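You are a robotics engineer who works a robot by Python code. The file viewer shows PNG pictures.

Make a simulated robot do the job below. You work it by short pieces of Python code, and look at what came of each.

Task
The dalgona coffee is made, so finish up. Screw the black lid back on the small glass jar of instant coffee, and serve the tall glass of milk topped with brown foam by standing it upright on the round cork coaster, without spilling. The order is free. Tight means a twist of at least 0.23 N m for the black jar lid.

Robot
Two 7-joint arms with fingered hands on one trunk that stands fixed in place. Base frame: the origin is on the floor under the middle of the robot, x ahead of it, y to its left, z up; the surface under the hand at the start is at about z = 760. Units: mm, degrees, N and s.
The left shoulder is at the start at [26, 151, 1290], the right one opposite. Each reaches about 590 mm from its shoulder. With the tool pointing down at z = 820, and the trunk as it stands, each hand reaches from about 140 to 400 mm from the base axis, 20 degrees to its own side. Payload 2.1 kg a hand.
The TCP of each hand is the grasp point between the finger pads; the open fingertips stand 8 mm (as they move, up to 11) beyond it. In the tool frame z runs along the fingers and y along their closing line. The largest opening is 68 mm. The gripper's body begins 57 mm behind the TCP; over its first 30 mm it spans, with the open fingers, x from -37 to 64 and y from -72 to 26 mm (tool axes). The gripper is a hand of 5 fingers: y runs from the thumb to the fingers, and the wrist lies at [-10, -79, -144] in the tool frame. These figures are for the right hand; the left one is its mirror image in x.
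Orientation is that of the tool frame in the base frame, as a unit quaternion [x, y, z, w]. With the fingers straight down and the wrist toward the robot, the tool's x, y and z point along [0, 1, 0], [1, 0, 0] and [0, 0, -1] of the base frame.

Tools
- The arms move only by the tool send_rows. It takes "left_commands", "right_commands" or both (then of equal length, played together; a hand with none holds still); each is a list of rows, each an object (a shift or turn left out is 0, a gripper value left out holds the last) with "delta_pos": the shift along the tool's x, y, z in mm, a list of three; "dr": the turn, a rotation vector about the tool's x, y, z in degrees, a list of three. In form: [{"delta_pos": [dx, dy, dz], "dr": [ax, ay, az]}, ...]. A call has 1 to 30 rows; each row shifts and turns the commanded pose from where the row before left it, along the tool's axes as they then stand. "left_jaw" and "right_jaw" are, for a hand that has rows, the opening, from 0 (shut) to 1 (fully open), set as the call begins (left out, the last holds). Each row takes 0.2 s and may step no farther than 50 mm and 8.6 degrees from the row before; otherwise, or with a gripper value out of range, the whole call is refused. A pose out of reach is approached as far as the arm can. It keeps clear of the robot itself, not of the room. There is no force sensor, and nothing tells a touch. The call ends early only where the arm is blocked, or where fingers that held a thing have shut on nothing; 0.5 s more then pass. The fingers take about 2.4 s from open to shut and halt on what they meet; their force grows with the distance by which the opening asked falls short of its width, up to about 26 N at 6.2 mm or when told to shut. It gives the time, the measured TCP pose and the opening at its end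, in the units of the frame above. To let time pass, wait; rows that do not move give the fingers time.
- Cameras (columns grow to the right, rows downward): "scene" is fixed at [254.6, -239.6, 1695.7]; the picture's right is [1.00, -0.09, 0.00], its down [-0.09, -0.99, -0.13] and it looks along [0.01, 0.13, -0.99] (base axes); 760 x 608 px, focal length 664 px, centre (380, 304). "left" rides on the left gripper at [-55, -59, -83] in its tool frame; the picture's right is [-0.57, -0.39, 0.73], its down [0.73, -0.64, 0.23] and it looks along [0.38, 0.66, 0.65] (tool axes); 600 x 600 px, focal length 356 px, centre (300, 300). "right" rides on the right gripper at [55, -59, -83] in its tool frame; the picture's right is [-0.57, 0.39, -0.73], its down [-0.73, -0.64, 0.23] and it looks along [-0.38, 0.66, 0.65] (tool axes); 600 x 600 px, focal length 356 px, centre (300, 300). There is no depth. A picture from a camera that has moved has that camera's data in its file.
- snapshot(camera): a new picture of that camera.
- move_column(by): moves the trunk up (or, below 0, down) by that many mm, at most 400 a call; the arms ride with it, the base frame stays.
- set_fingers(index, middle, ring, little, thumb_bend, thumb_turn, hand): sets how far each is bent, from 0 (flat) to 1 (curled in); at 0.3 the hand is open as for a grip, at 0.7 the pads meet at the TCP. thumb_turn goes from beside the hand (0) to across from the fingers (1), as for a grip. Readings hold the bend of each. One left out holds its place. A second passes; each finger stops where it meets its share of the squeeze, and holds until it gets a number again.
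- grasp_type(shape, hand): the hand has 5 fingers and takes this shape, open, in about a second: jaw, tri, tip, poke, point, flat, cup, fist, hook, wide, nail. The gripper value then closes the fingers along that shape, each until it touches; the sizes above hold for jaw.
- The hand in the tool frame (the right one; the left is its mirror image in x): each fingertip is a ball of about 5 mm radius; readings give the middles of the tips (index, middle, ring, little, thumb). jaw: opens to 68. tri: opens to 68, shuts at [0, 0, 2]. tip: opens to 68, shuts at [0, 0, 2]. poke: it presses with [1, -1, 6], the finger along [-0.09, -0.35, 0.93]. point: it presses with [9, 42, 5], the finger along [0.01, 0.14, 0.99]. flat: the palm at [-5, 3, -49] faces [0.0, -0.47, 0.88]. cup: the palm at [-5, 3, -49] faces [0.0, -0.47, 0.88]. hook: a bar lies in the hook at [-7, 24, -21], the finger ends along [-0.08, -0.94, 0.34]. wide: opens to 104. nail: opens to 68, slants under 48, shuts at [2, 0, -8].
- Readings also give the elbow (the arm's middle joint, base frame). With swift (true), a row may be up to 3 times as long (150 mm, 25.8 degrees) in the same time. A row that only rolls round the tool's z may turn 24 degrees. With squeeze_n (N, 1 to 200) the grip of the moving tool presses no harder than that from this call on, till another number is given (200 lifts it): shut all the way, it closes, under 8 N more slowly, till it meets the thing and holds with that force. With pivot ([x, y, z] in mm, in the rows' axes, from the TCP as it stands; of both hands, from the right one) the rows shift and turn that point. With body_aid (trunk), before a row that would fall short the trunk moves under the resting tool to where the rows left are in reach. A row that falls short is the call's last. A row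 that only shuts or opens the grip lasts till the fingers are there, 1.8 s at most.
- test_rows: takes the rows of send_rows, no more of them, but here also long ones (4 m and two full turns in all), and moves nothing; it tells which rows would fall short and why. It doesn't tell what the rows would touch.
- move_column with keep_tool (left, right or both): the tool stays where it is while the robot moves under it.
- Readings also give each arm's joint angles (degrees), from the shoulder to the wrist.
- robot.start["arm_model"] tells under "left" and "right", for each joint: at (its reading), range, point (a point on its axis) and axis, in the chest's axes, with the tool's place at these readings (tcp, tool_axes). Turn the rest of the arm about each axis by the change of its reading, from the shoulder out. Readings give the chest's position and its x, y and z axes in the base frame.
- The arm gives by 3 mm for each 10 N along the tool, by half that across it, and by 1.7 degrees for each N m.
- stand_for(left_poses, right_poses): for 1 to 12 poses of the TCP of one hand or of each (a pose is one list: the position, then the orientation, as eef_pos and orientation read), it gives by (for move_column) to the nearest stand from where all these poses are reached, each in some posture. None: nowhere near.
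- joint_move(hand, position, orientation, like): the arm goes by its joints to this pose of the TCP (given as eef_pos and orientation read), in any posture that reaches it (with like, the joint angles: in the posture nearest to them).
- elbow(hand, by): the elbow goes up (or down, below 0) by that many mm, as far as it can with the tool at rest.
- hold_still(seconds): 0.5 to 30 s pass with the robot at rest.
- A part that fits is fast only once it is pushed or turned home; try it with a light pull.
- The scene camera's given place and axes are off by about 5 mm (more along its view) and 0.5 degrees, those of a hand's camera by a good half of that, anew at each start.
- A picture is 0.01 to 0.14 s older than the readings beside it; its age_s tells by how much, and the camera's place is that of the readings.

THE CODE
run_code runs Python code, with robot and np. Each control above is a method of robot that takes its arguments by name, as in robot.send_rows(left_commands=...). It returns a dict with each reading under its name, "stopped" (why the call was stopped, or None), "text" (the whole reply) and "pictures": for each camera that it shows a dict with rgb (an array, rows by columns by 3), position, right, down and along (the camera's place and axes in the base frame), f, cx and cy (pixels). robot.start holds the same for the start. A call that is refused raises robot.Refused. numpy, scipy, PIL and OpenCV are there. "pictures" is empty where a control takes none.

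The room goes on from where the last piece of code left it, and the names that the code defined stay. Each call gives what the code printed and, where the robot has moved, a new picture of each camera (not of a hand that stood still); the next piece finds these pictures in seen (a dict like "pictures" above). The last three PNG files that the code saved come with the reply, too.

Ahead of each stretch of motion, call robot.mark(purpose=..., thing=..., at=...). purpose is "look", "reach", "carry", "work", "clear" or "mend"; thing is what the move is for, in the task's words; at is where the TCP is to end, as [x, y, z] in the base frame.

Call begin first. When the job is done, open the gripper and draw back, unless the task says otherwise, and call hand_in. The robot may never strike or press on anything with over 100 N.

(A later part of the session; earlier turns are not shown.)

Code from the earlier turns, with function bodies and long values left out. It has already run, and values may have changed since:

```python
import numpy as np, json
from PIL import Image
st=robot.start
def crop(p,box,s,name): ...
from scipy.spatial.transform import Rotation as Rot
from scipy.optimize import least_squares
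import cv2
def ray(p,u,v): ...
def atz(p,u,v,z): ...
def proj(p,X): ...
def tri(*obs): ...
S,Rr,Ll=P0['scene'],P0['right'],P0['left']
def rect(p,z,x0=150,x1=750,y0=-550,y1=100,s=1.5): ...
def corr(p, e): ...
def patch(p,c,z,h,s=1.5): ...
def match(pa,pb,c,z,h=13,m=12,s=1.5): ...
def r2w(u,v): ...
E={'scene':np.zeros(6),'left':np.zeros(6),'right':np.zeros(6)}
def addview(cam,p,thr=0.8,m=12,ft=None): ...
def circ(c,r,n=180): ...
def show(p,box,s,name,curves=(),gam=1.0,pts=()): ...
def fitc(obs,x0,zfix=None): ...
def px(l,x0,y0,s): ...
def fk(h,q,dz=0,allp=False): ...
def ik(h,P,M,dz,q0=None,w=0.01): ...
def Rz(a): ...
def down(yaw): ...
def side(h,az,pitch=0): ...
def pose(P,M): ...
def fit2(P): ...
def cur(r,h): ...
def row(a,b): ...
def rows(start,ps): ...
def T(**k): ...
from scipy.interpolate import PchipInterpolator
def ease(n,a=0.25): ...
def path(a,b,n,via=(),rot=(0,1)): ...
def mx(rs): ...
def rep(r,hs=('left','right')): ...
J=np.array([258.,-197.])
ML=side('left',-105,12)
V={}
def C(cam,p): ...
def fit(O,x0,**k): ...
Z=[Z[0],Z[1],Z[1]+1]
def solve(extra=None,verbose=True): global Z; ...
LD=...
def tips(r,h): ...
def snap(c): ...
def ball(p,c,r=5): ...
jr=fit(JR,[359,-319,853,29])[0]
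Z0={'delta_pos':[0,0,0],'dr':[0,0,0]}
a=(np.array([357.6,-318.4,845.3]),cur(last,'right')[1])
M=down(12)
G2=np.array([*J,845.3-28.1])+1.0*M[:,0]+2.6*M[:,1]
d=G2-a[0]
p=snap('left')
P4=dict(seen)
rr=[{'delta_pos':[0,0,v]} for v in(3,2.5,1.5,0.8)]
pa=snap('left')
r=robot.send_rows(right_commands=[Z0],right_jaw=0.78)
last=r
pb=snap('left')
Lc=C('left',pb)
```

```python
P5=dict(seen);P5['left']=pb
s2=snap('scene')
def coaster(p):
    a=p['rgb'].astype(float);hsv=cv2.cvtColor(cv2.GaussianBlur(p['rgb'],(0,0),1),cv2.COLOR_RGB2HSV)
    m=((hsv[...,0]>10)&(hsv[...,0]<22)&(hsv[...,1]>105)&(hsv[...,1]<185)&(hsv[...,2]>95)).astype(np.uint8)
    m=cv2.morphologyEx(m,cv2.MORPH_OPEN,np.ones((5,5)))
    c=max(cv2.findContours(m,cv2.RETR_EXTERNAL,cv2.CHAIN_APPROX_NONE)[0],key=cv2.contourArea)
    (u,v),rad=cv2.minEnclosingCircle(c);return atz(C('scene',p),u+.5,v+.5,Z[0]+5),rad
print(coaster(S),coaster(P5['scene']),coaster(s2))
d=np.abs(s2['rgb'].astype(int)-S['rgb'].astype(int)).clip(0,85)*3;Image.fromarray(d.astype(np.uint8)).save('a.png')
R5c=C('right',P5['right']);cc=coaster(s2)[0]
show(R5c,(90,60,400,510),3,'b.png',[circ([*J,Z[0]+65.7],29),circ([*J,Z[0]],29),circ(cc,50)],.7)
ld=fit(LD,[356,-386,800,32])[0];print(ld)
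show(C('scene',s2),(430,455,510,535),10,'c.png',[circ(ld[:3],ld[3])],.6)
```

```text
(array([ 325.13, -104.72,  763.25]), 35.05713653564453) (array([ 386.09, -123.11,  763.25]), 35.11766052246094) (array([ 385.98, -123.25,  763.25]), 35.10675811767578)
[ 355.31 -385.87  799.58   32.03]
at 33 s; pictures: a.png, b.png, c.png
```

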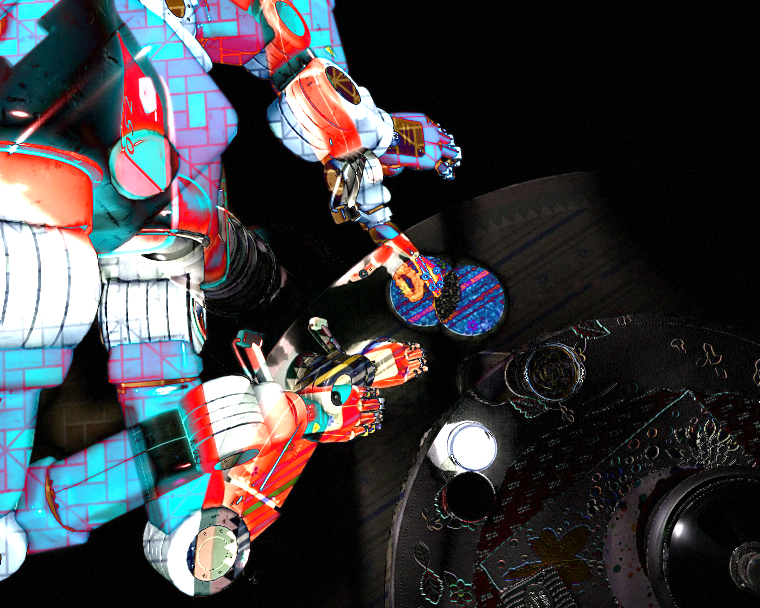

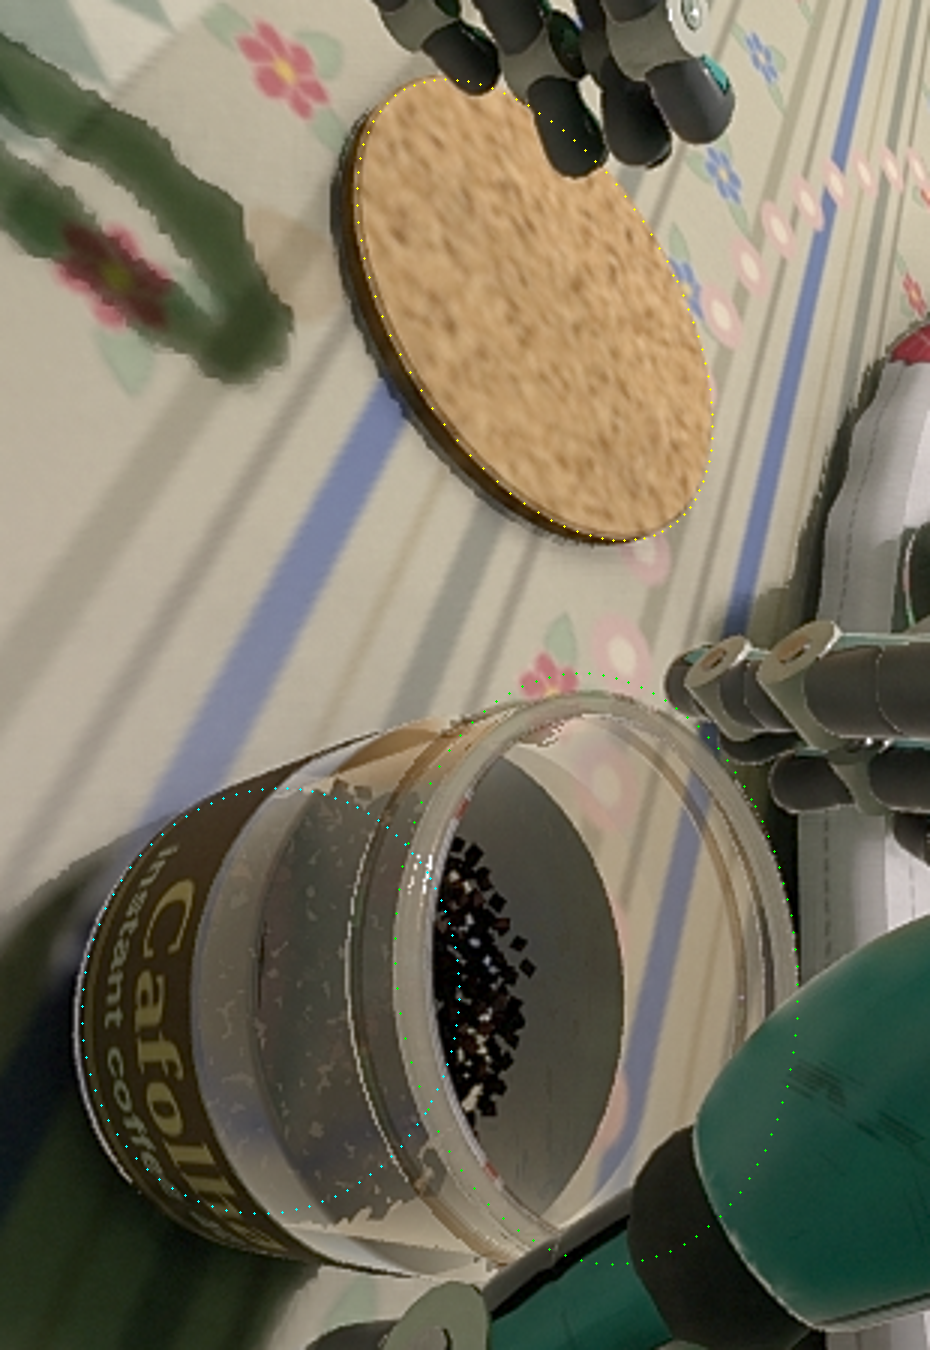

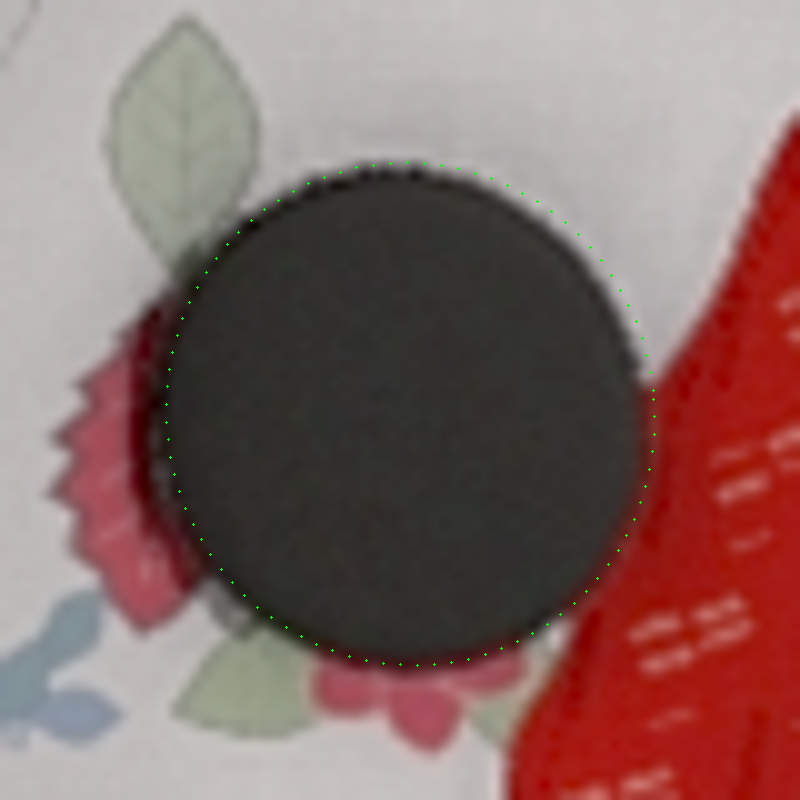

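```python
LID=np.array([354.2,-386.6]);Jn=np.array([257.3,-197.8])
M=down(12);GL=np.array([*LID,796.8])+1.5*M[:,0]+2.0*M[:,1]
a=(np.array([260,-196,816.3]),cur(last,'right')[1]);d=GL-a[0];d[2]=0
pr=path(a,(GL,M),15,via=[a[0]+[0,0,18],a[0]+.2*d+[0,0,36],a[0]+.7*d+[0,0,24],GL+[0,0,16]])
rr=rows(a,pr)
GLt=np.array([*Jn,793.0])+1.5*ML[:,2]+2.0*ML[:,1]
b=(np.array([278.3,-110.7,829.5]),cur(last,'left')[1])
pl=[b]*3+path(b,(GLt,ML),12,via=[GLt-40*ML[:,2]+[0,0,3]])
lr=rows(b,pl)
print(mx(rr),mx(lr),T(left_commands=lr,right_commands=rr),GL,GLt)
```

```text
(np.float64(26.466595188199975), np.float64(0.02013593266609594)) (np.float64(10.333371728841398), np.float64(0.02627542208569431)) every row is in reach [ 355.84 -384.72  796.8 ] [ 258.85 -199.73  792.69]
at 35 s; pictures: scene
```

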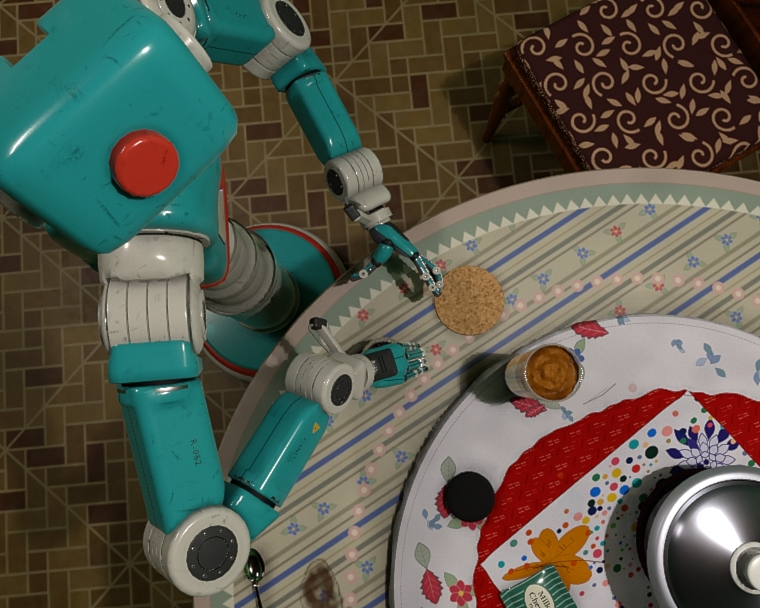

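```python
robot.mark(purpose='reach',thing='black lid (right hand) and glass jar to hold it (left hand)',at=[float(v) for v in GL])
r=robot.send_rows(left_commands=lr,right_commands=rr,left_jaw=0.82,right_jaw=0.8);rep(r);last=r
```

```text
t 40.0 stopped None
left [260.0, -201.4, 792.7] [0.618, 0.472, -0.498, 0.383] w 81.0 q [30.4, 2.4, -76.6, 72.1, 54.2, 3.9, 53.8] elb [137.0, 136.1, 879.0] 
   bend [0.21, 0.23, 0.22, 0.13, 0.0, 1.0] [[-3.8, 45.5, -1.2], [7.3, 46.7, -2.9], [18.6, 46.6, -3.5], [28.2, 45.8, -18.5], [-0.1, -47.9, -2.5]]
right [356.2, -384.9, 795.5] [0.628, 0.778, 0.001, -0.001] w 79.8 q [22.2, 66.9, -23.4, 68.6, 91.0, -44.4, -33.8] elb [91.4, -348.5, 993.7] 
   bend [0.23, 0.24, 0.23, 0.16, 0.0, 1.0] [[3.6, 44.8, -0.6], [-6.8, 46.3, -2.3], [-17.8, 46.4, -4.1], [-28.3, 43.6, -18.5], [0.5, -45.9, -2.5]]
chest [26.3, -2.1, 1081.2]
at 40 s; pictures: scene, right, left
```

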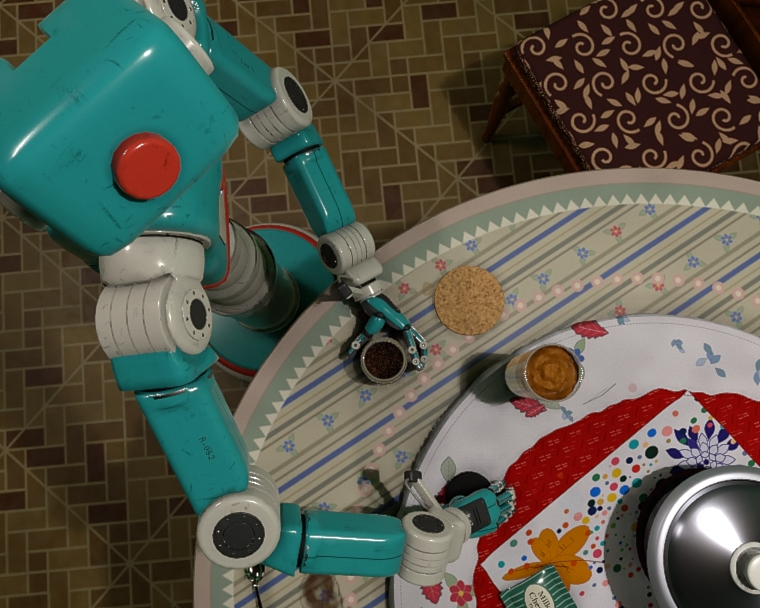

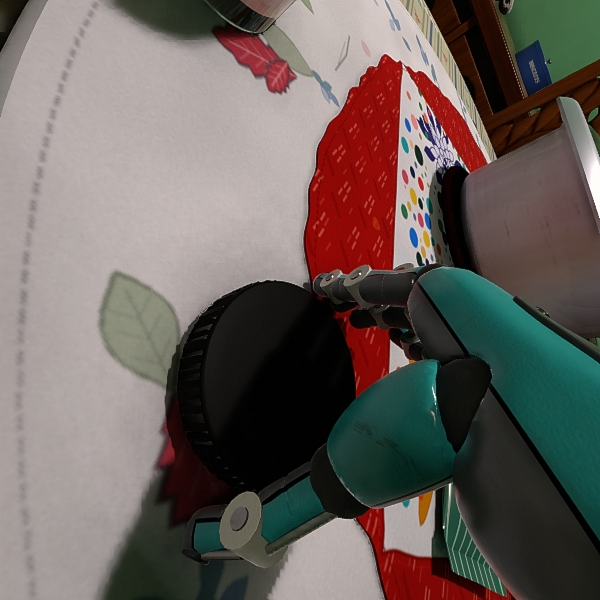

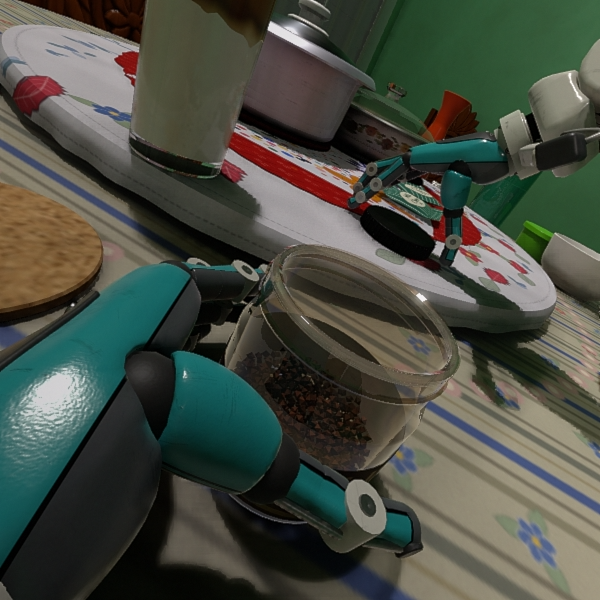

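```python
P6=dict(seen);R6c,L6c,S6c=C('right',P6['right']),C('left',P6['left']),C('scene',P6['scene'])
cs=[circ([*LID,799.6],32),circ([*LID,787],32),circ([*Jn,Z[0]+65.7],29)]
show(R6c,(160,250,400,520),4,'a.png',cs[:2],.5)
show(L6c,(230,140,490,420),4,'b.png',cs+[ball(L6c,t) for t in tips(last,'right')],.6)
show(S6c,(335,285,445,395),9,'c.png',cs[2:]+[ball(S6c,t) for t in tips(last,'left')],.6)
```

```text
at 40 s; pictures: a.png, b.png, c.png
```

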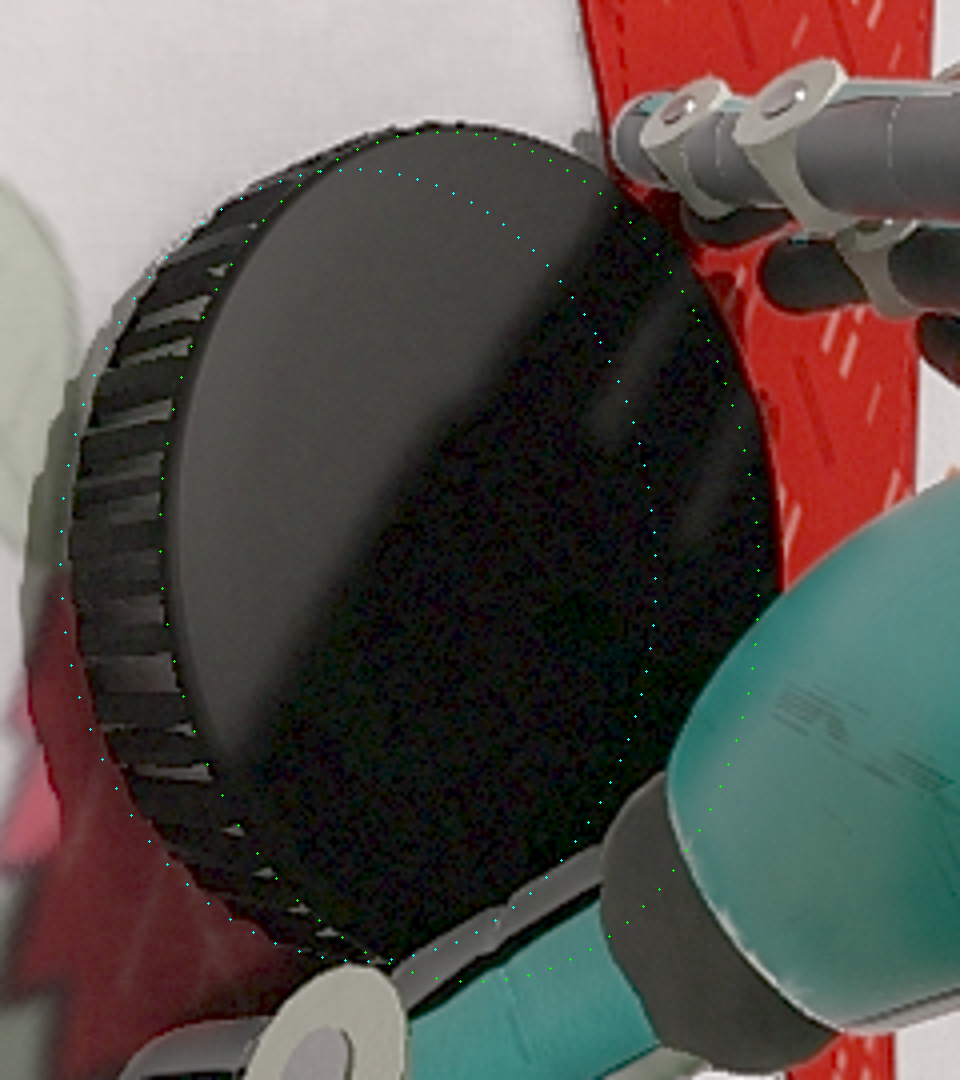

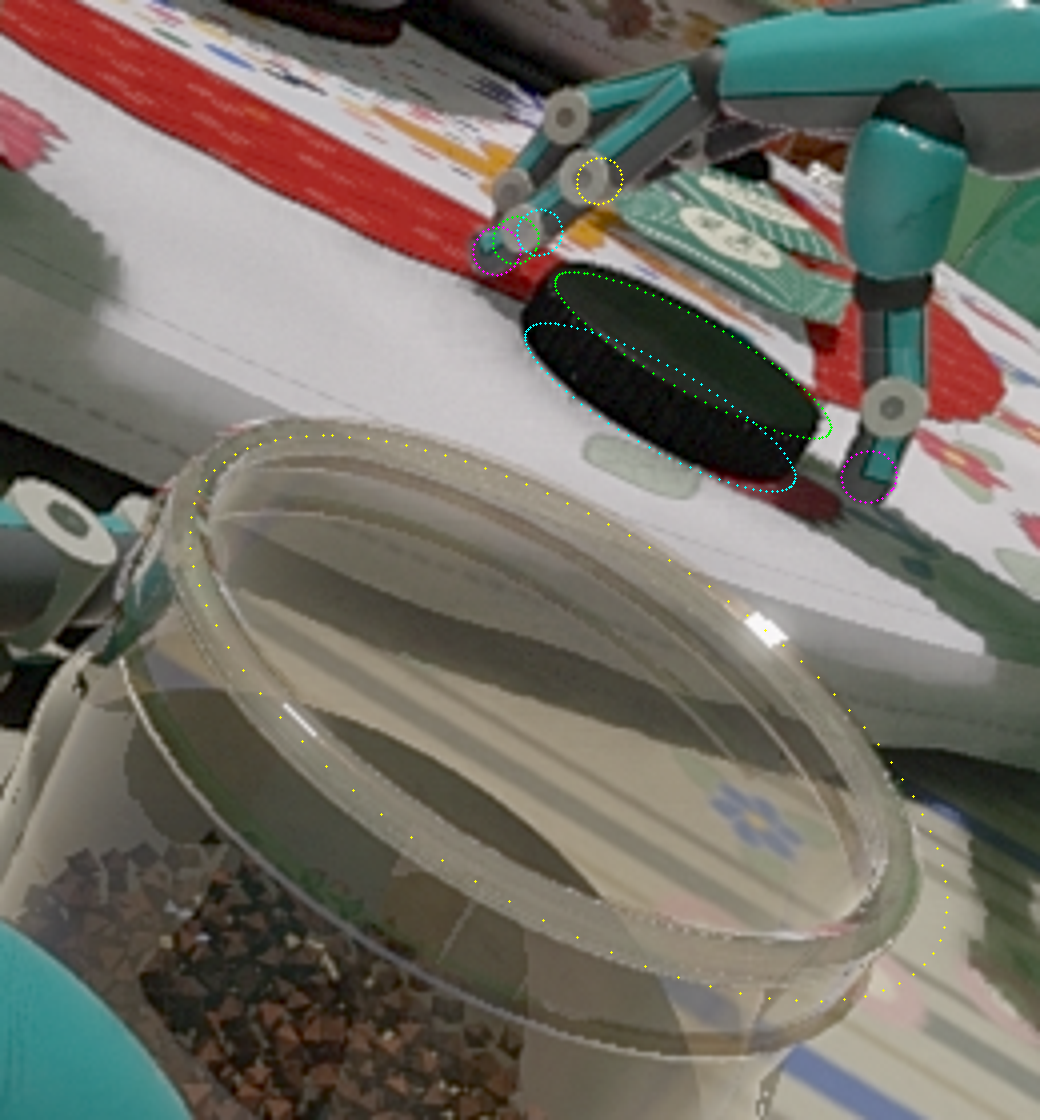

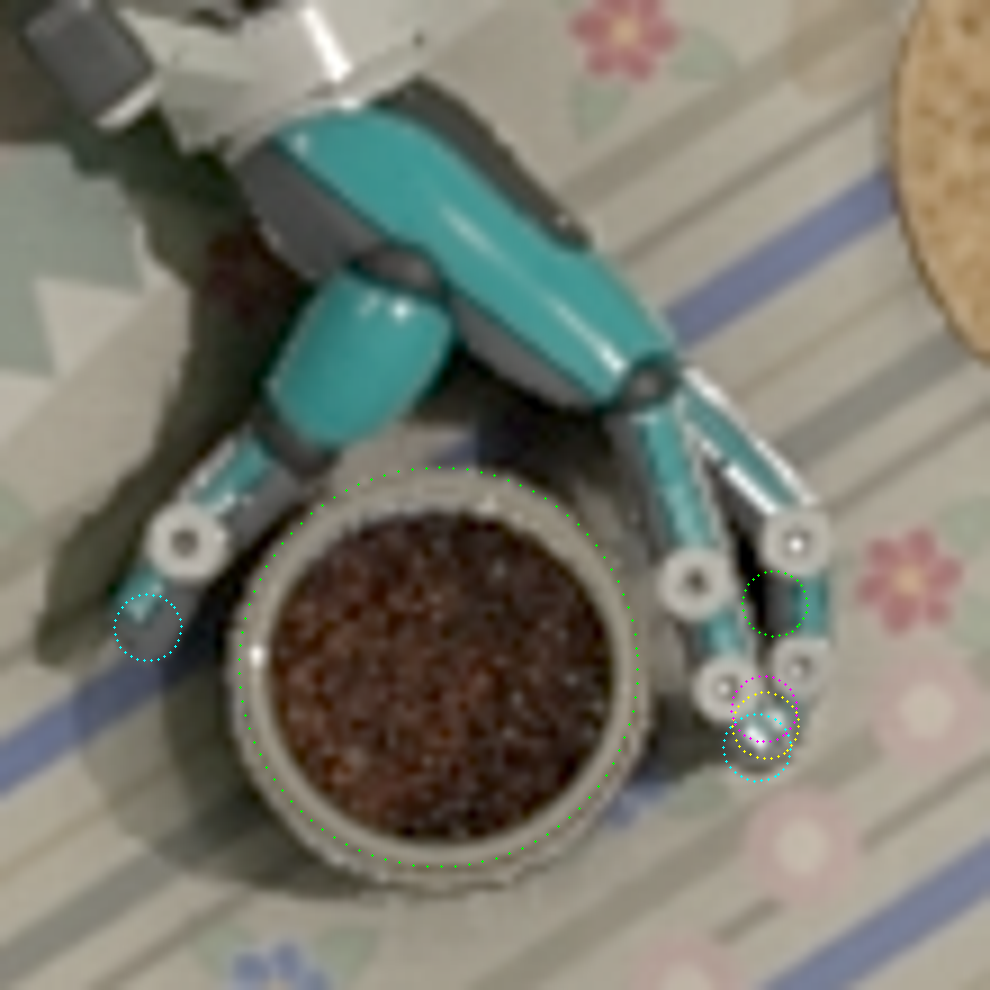

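```python
r=robot.send_rows(left_commands=[Z0],left_jaw=0.50,squeeze_n=22);rep(r,['left'])
r=robot.send_rows(right_commands=[{'delta_pos':[-0.8,0,-1.2]},Z0],right_jaw=0.54,squeeze_n=15);rep(r);last=r
```

```text
t 41.3 stopped None
left [260.1, -201.5, 792.8] [0.619, 0.472, -0.497, 0.384] w 57.1 q [30.4, 2.4, -76.6, 72.1, 54.2, 3.9, 53.7] elb [138.5, 133.0, 879.4] 
   bend [0.39, 0.38, 0.37, 0.41, 0.35, 0.98] [[-2.7, 29.9, 2.7], [6.8, 32.1, 2.5], [18.3, 32.8, 1.0], [27.4, 31.2, -9.0], [0.4, -31.9, 3.3]]
chest [26.4, -2.1, 1081.2]
t 42.2 stopped None
left [258.5, -199.8, 792.7] [0.616, 0.473, -0.5, 0.383] w 56.4 q [30.6, 2.3, -77.0, 71.9, 54.4, 4.2, 54.1] elb [140.8, 133.4, 883.2] 
   bend [0.39, 0.38, 0.38, 0.42, 0.35, 0.98] [[-4.0, 30.7, 2.8], [6.8, 32.1, 2.5], [18.5, 31.3, 0.7], [28.2, 30.0, -8.6], [0.4, -31.9, 3.3]]
right [355.6, -385.6, 796.7] [0.628, 0.778, 0.001, -0.001] w 60.5 q [22.0, 67.3, -23.2, 68.9, 91.2, -44.4, -33.6] elb [93.6, -347.4, 997.5] 
   bend [0.33, 0.37, 0.38, 0.4, 0.35, 0.98] [[3.5, 34.8, 3.3], [-7.2, 32.4, 1.7], [-18.1, 31.8, 0.3], [-28.4, 32.0, -9.8], [0.1, -36.7, 1.5]]
chest [25.9, -1.7, 1081.3]
at 42 s; pictures: scene, right, left
```

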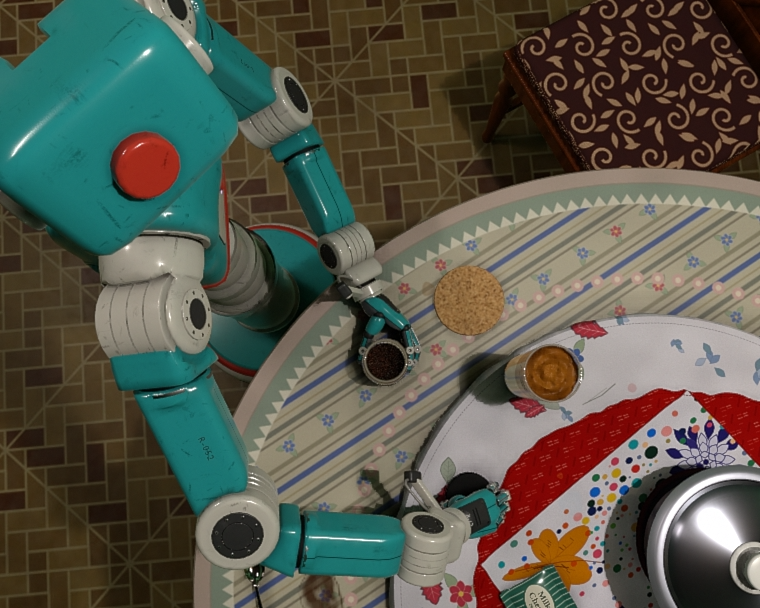

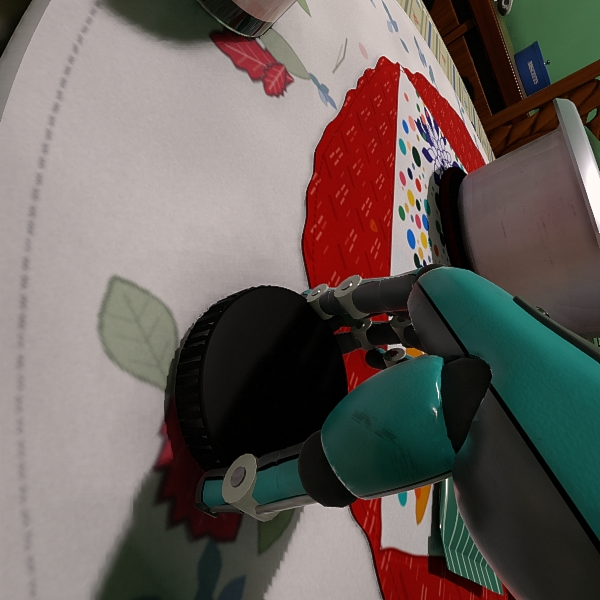

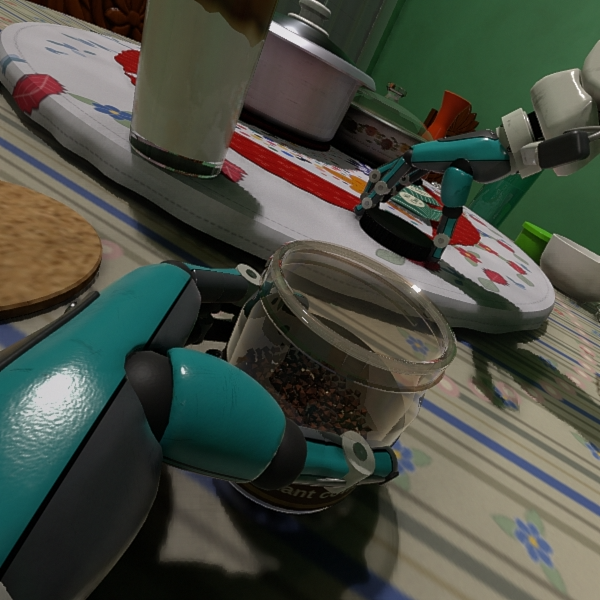

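```python
P7=dict(seen)
print(addview('left',P7['left'],m=5,thr=.75,ft=[0]));solve(verbose=False);print(V.get(id(P7['left'])))
R7c,L7c,S7c=C('right',P7['right']),C('left',P7['left']),C('scene',P7['scene'])
Jn=np.array([258.8,-200.5]);cs=[circ([*Jn,Z[0]+65.7],29)]
show(L7c,(215,225,475,525),4,'a.png',cs+[circ([*Jn,Z[0]+1],29)],.6)
show(S7c,(345,310,435,395),11,'b.png',cs,.6)
show(R7c,(160,265,370,495),5,'c.png',(),.5)
def ypath(p0,y0,p1,y1,n,via=(),rot=(0,1),a=.2):
    W=np.array([p0]+list(via)+[p1],float);d=np.r_[0,np.cumsum(np.linalg.norm(np.diff(W,axis=0),axis=1)+1e-6)];f=PchipInterpolator(d/d[-1],W)
    return [(f(min(s,1)),down(y0+(y1-y0)*np.clip((s-rot[0])/(rot[1]-rot[0]),0,1))) for s in ease(n,a)]
a=cur(last,'right');H=np.array([*Jn,846.]);d=H-a[0];d[2]=0
for y in(150,170,190):
    rr=rows(a,ypath(a[0],12,H,y,28,via=[a[0]+[0,0,14],a[0]+.25*d+[0,0,42],a[0]+.65*d+[0,0,56]],rot=(.08,1)))
    print(y,mx(rr),T(right_commands=rr))
ps=ypath(a[0],12,H,170,8,via=[a[0]+[0,0,14],a[0]+.25*d+[0,0,42],a[0]+.65*d+[0,0,56]],rot=(.08,1))+[(np.array([*Jn,823.]),down(y)) for y in range(170,-80,-12)]
print(len(ps),T(right_commands=rows(a,ps)))
```

```text
2
{'scene': array([-4.91,  0.45, -0.09,  0.06, -0.09, -0.22]), 'left': array([-1.31, -2.47, -3.39, -0.02,  0.16,  0.11]), 'right': array([ 0.12, -3.42, -2.08,  0.18, -0.04, -0.06])} [758.86 786.9  788.64] 
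sd [2.4  1.7  2.28 0.11 0.14 0.1  1.12 1.35 1.16 0.08 0.1  0.09 1.23 1.12
 1.31 0.09 0.08 0.09 1.14 1.1  1.1 ] rms 0.5822120580878285 max 4.64995426270143
[ 0.28  0.55  0.45 -0.02 -0.07 -0.02]
150 (np.float64(12.17785675401795), np.float64(6.392694063926965)) every row is in reach
170 (np.float64(12.177856754017952), np.float64(7.319171464496085)) every row is in reach
190 (np.float64(12.177856754017954), np.float64(8.245648865065203)) every row is in reach
29 every row is in reach
at 43 s; pictures: scene, a.png, b.png, c.png
```

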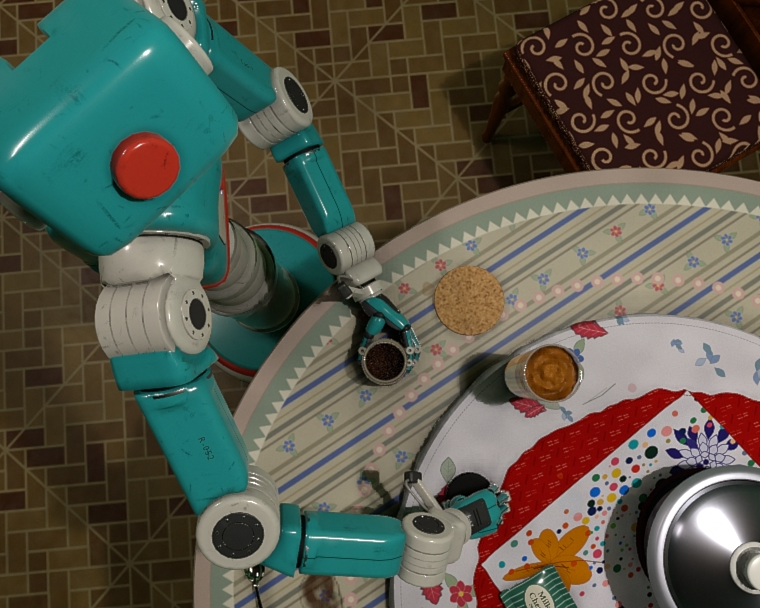

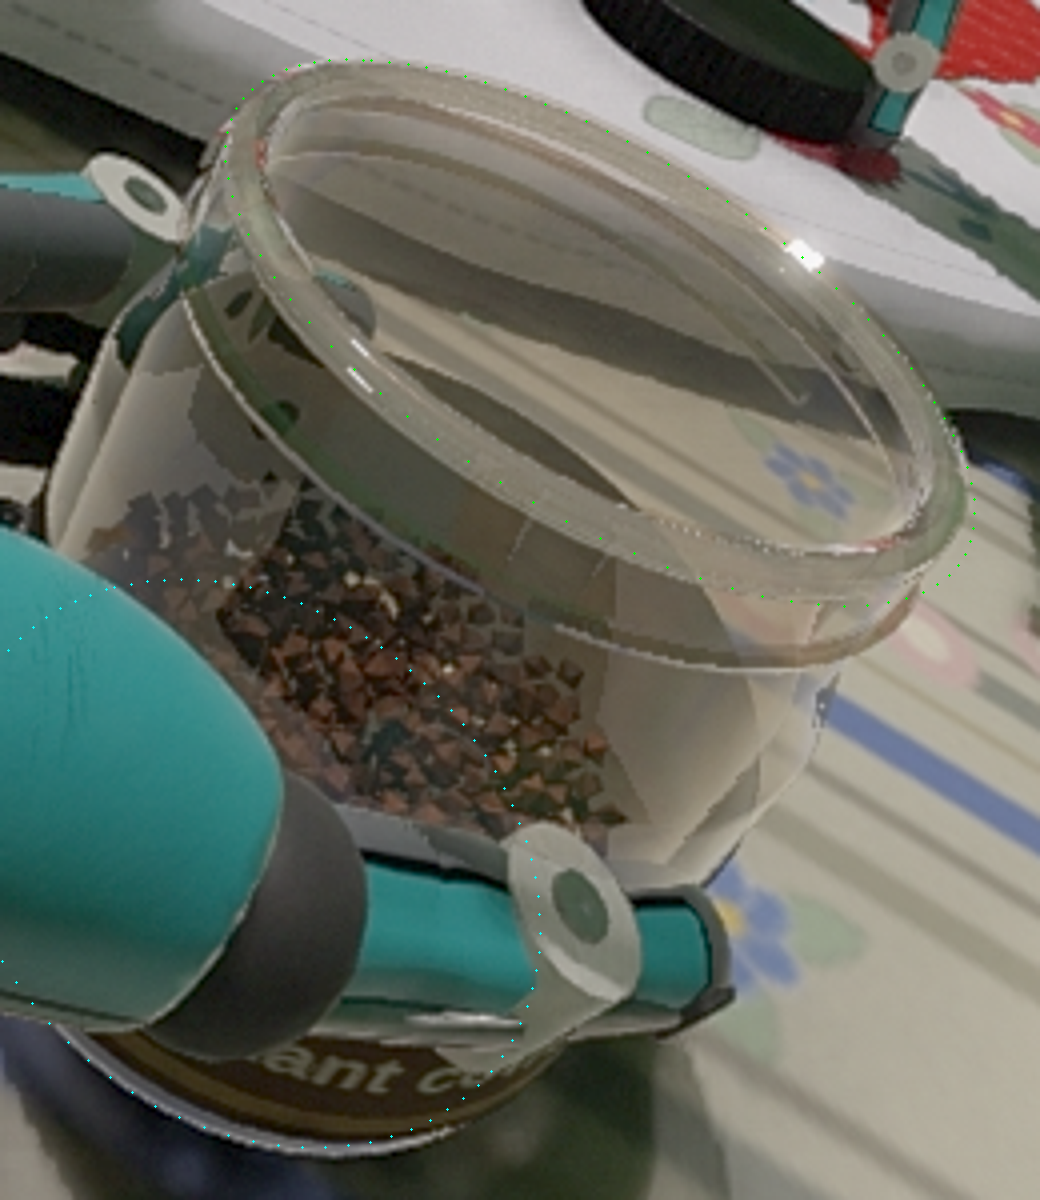

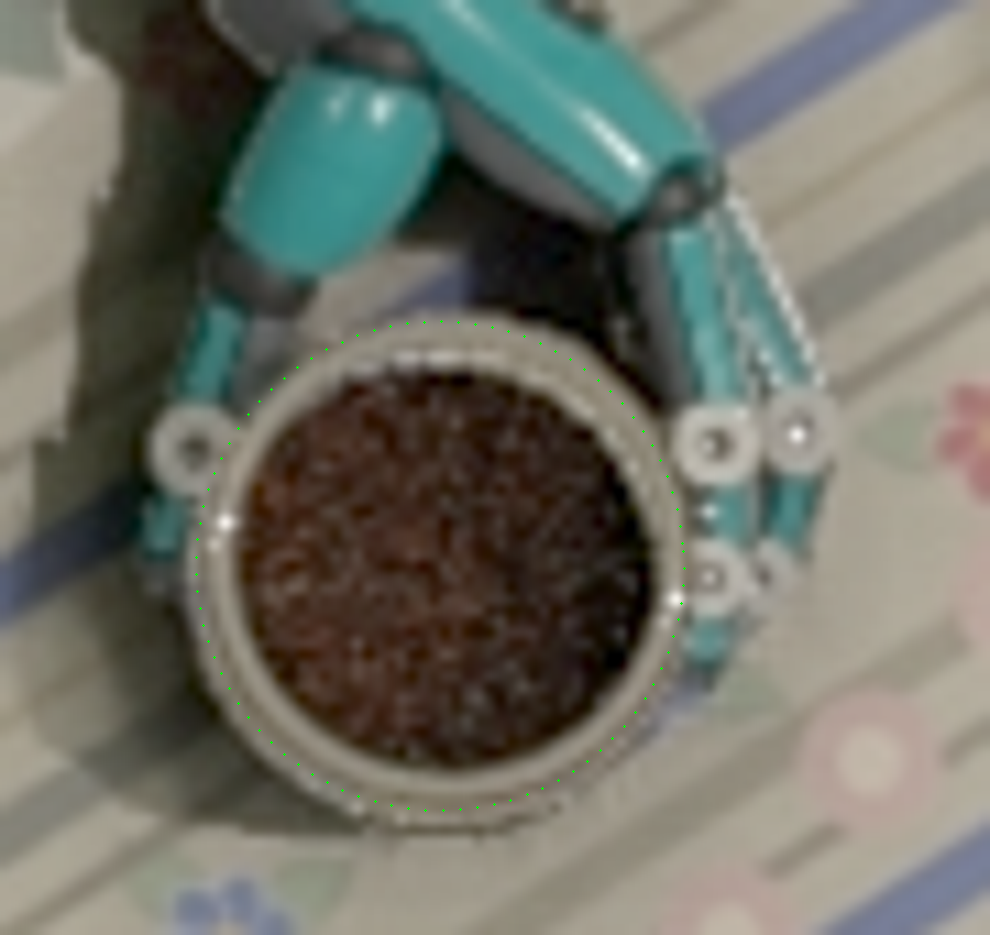

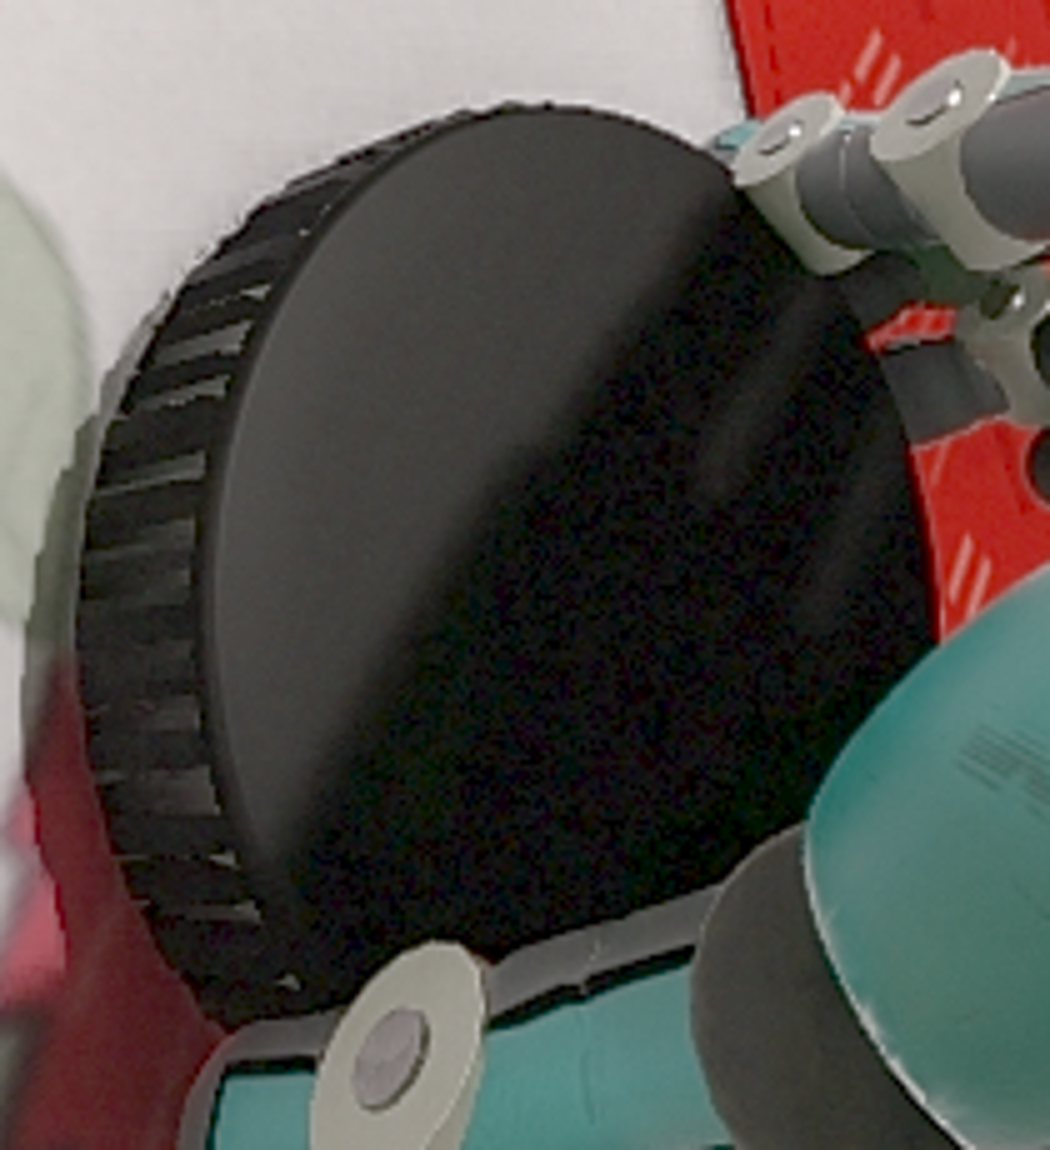

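```python
def toolcam(cam,p):
    # camera in the tool frame
    P,M=cur(st,cam);q=st['pictures'][cam];o=dict(p)
    o['position']=np.array([55. if cam=='right' else -55.,-59,-83])
    for k in('right','down','along'):o[k]=M.T@q[k]
    return corr(o,E[cam])
tc=toolcam('right',P7['right'])
LT=[(tc,px([(198,560),(225,390),(290,245),(390,152),(545,103),(690,142),(865,340),(912,460),(938,620),(205,740),(245,900)],160,265,5))]
LBt=[(tc,px([(76,600),(90,470),(130,355),(200,260),(90,760),(135,905),(200,1020)],160,265,5))]
def fitr(obs,x0,rad,tilt=False):
    def cv_(x,n=1500):
        c=circ([0,0,0],rad,n)
        if tilt:c=Rot.from_rotvec(np.radians([x[3],x[4],0])).apply(c)
        return c+x[:3]
    def res(x):
        o=[];c=cv_(x)
        for p,pts in obs:
            cv=proj(p,c)
            for uv in pts:
                k=min(np.linalg.norm(cv-uv,axis=1).argmin(),len(cv)-2);t=cv[k+1]-cv[k];t/=np.linalg.norm(t);w=uv-cv[k];o.append(t[0]*w[1]-t[1]*w[0])
        return o
    s=least_squares(res,np.r_[x0,[.1,.1]] if tilt else np.array(x0,float));return s.x,np.std(s.fun)
print(fitr(LT,[-1,-1,-2],32),fitr(LT,[-1,-1,-2],32,True),fitr(LBt,[-1,-1,9],32),fitc(LT,[-1,-1,-2,32],zfix=-2.5))
H=np.array([*Jn,841.5])+down(180)@np.array([1,1.5,0]);d=H-a[0];d[2]=0
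robot.mark(purpose='carry',thing='black lid',at=[float(H[0]),float(H[1]),828.])
rr=rows(a,ypath(a[0],12,H,180,27,via=[a[0]+[0,0,14],a[0]+.25*d+[0,0,40],a[0]+.65*d+[0,0,52]],rot=(.08,1)));print(mx(rr))
r=robot.send_rows(right_commands=rr);rep(r);last=r;print(H)
pl_=snap('left');Image.fromarray(pl_['rgb']).resize((1000,1000)).save('a.png')
```

```text
(array([-0.99, -1.33, -3.52]), np.float64(0.6038521488235398)) (array([-0.21, -2.81, -5.47,  1.41,  0.63]), np.float64(0.4888018609604822)) (array([ 0.59, -2.68,  4.29]), np.float64(0.6525397081270973)) (array([-1.73, -0.62, -2.5 , 32.4 ]), np.float64(0.5781771879352526))
(np.float64(12.621955805965772), np.float64(8.06945136269838))
t 49.8 stopped None
left [258.7, -200.0, 792.5] [0.616, 0.473, -0.5, 0.383] w 56.1 q [30.5, 2.2, -76.9, 71.8, 54.4, 4.2, 53.9] elb [142.1, 135.4, 881.2] 
   bend [0.4, 0.39, 0.39, 0.42, 0.36, 0.99] [[-3.8, 30.0, 3.3], [7.7, 31.0, 2.6], [17.6, 31.2, 0.3], [27.9, 29.6, -8.7], [-0.1, -33.4, 2.1]]
right [257.7, -201.6, 841.0] [-0.707, 0.708, 0.002, 0.002] w 59.5 q [71.9, 55.0, -81.5, 100.6, 101.5, -107.2, -132.2] elb [179.4, -314.6, 1025.0] 
   bend [0.36, 0.37, 0.42, 0.45, 0.33, 0.97] [[5.4, 33.1, 3.8], [-8.6, 32.2, 3.2], [-19.3, 28.9, 0.8], [-28.4, 28.2, -7.5], [1.3, -35.1, 2.5]]
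chest [26.3, -2.6, 1080.1]
[ 257.3 -201.5  841.5]
at 50 s; pictures: scene, right, a.png
```

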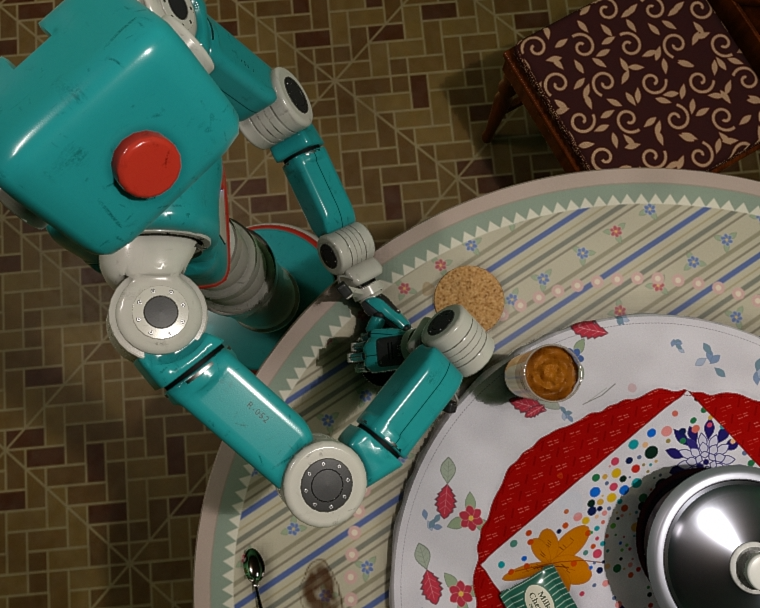

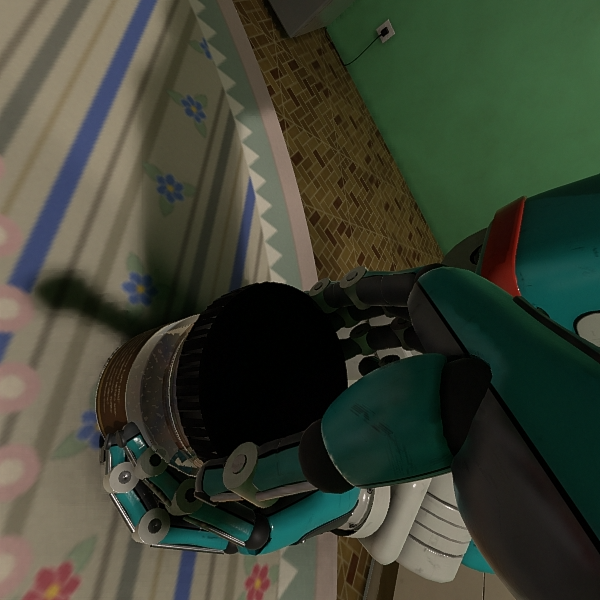

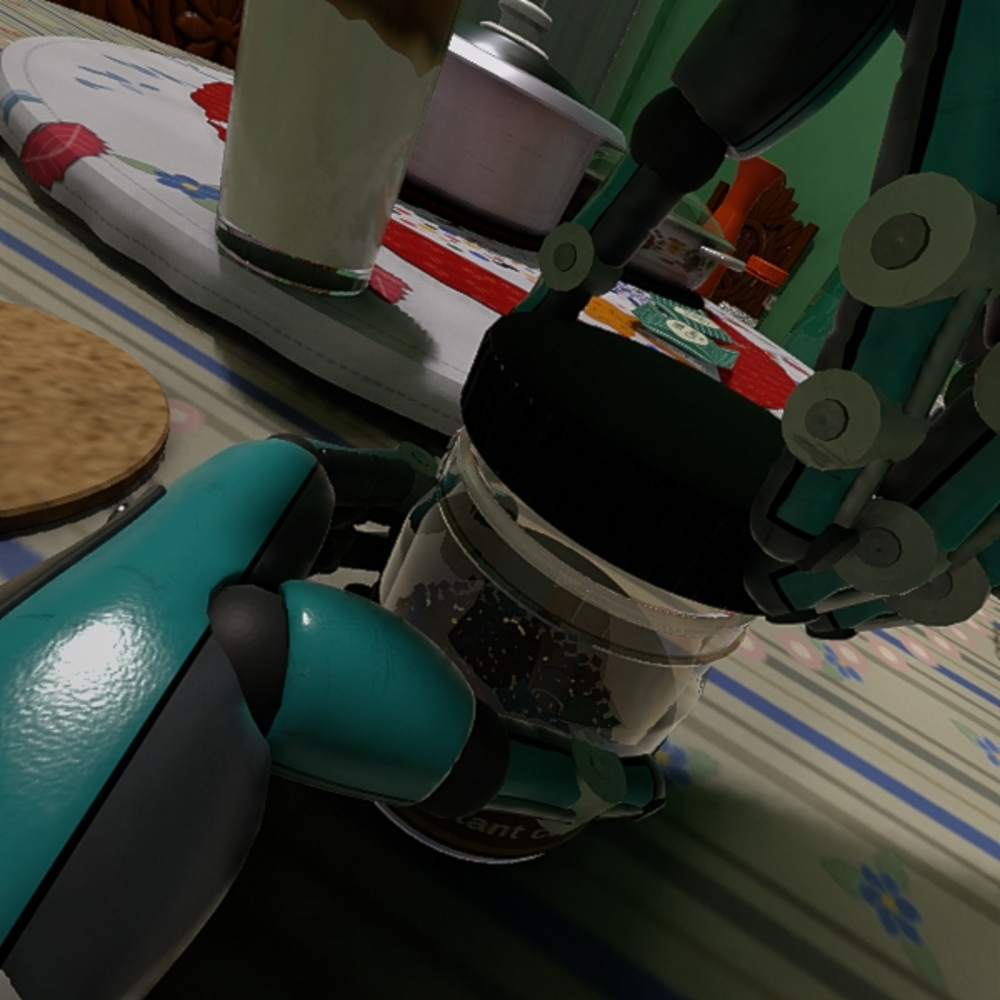

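```python
P8=dict(seen);P8['left']=pl_
R8c,L8c=C('right',P8['right']),C('left',P8['left'])
Pt,Mt=cur(last,'right')
def lidc(z,r=32,c=(-1,-1.3)): return Pt+circ([*c,z],r)@Mt.T
cs=[circ([*Jn,Z[0]+65.7],29),circ([*Jn,Z[0]+1],29),lidc(-3.3),lidc(9.2)]
show(L8c,(215,165,505,525),3,'a.png',cs,.4)
show(R8c,(85,265,365,505),4,'b.png',cs,.4)
show(L8c,(250,170,500,410),4,'c.png',(),.35)
print(R8c['position'],Pt+Mt@[55,-59,-83],P8['right']['position'])
```

```text
[ 314.44 -261.03  924.6 ] [ 316.62 -257.15  923.69] [ 315.3 -257.8  922.4]
at 50 s; pictures: a.png, b.png, c.png
```

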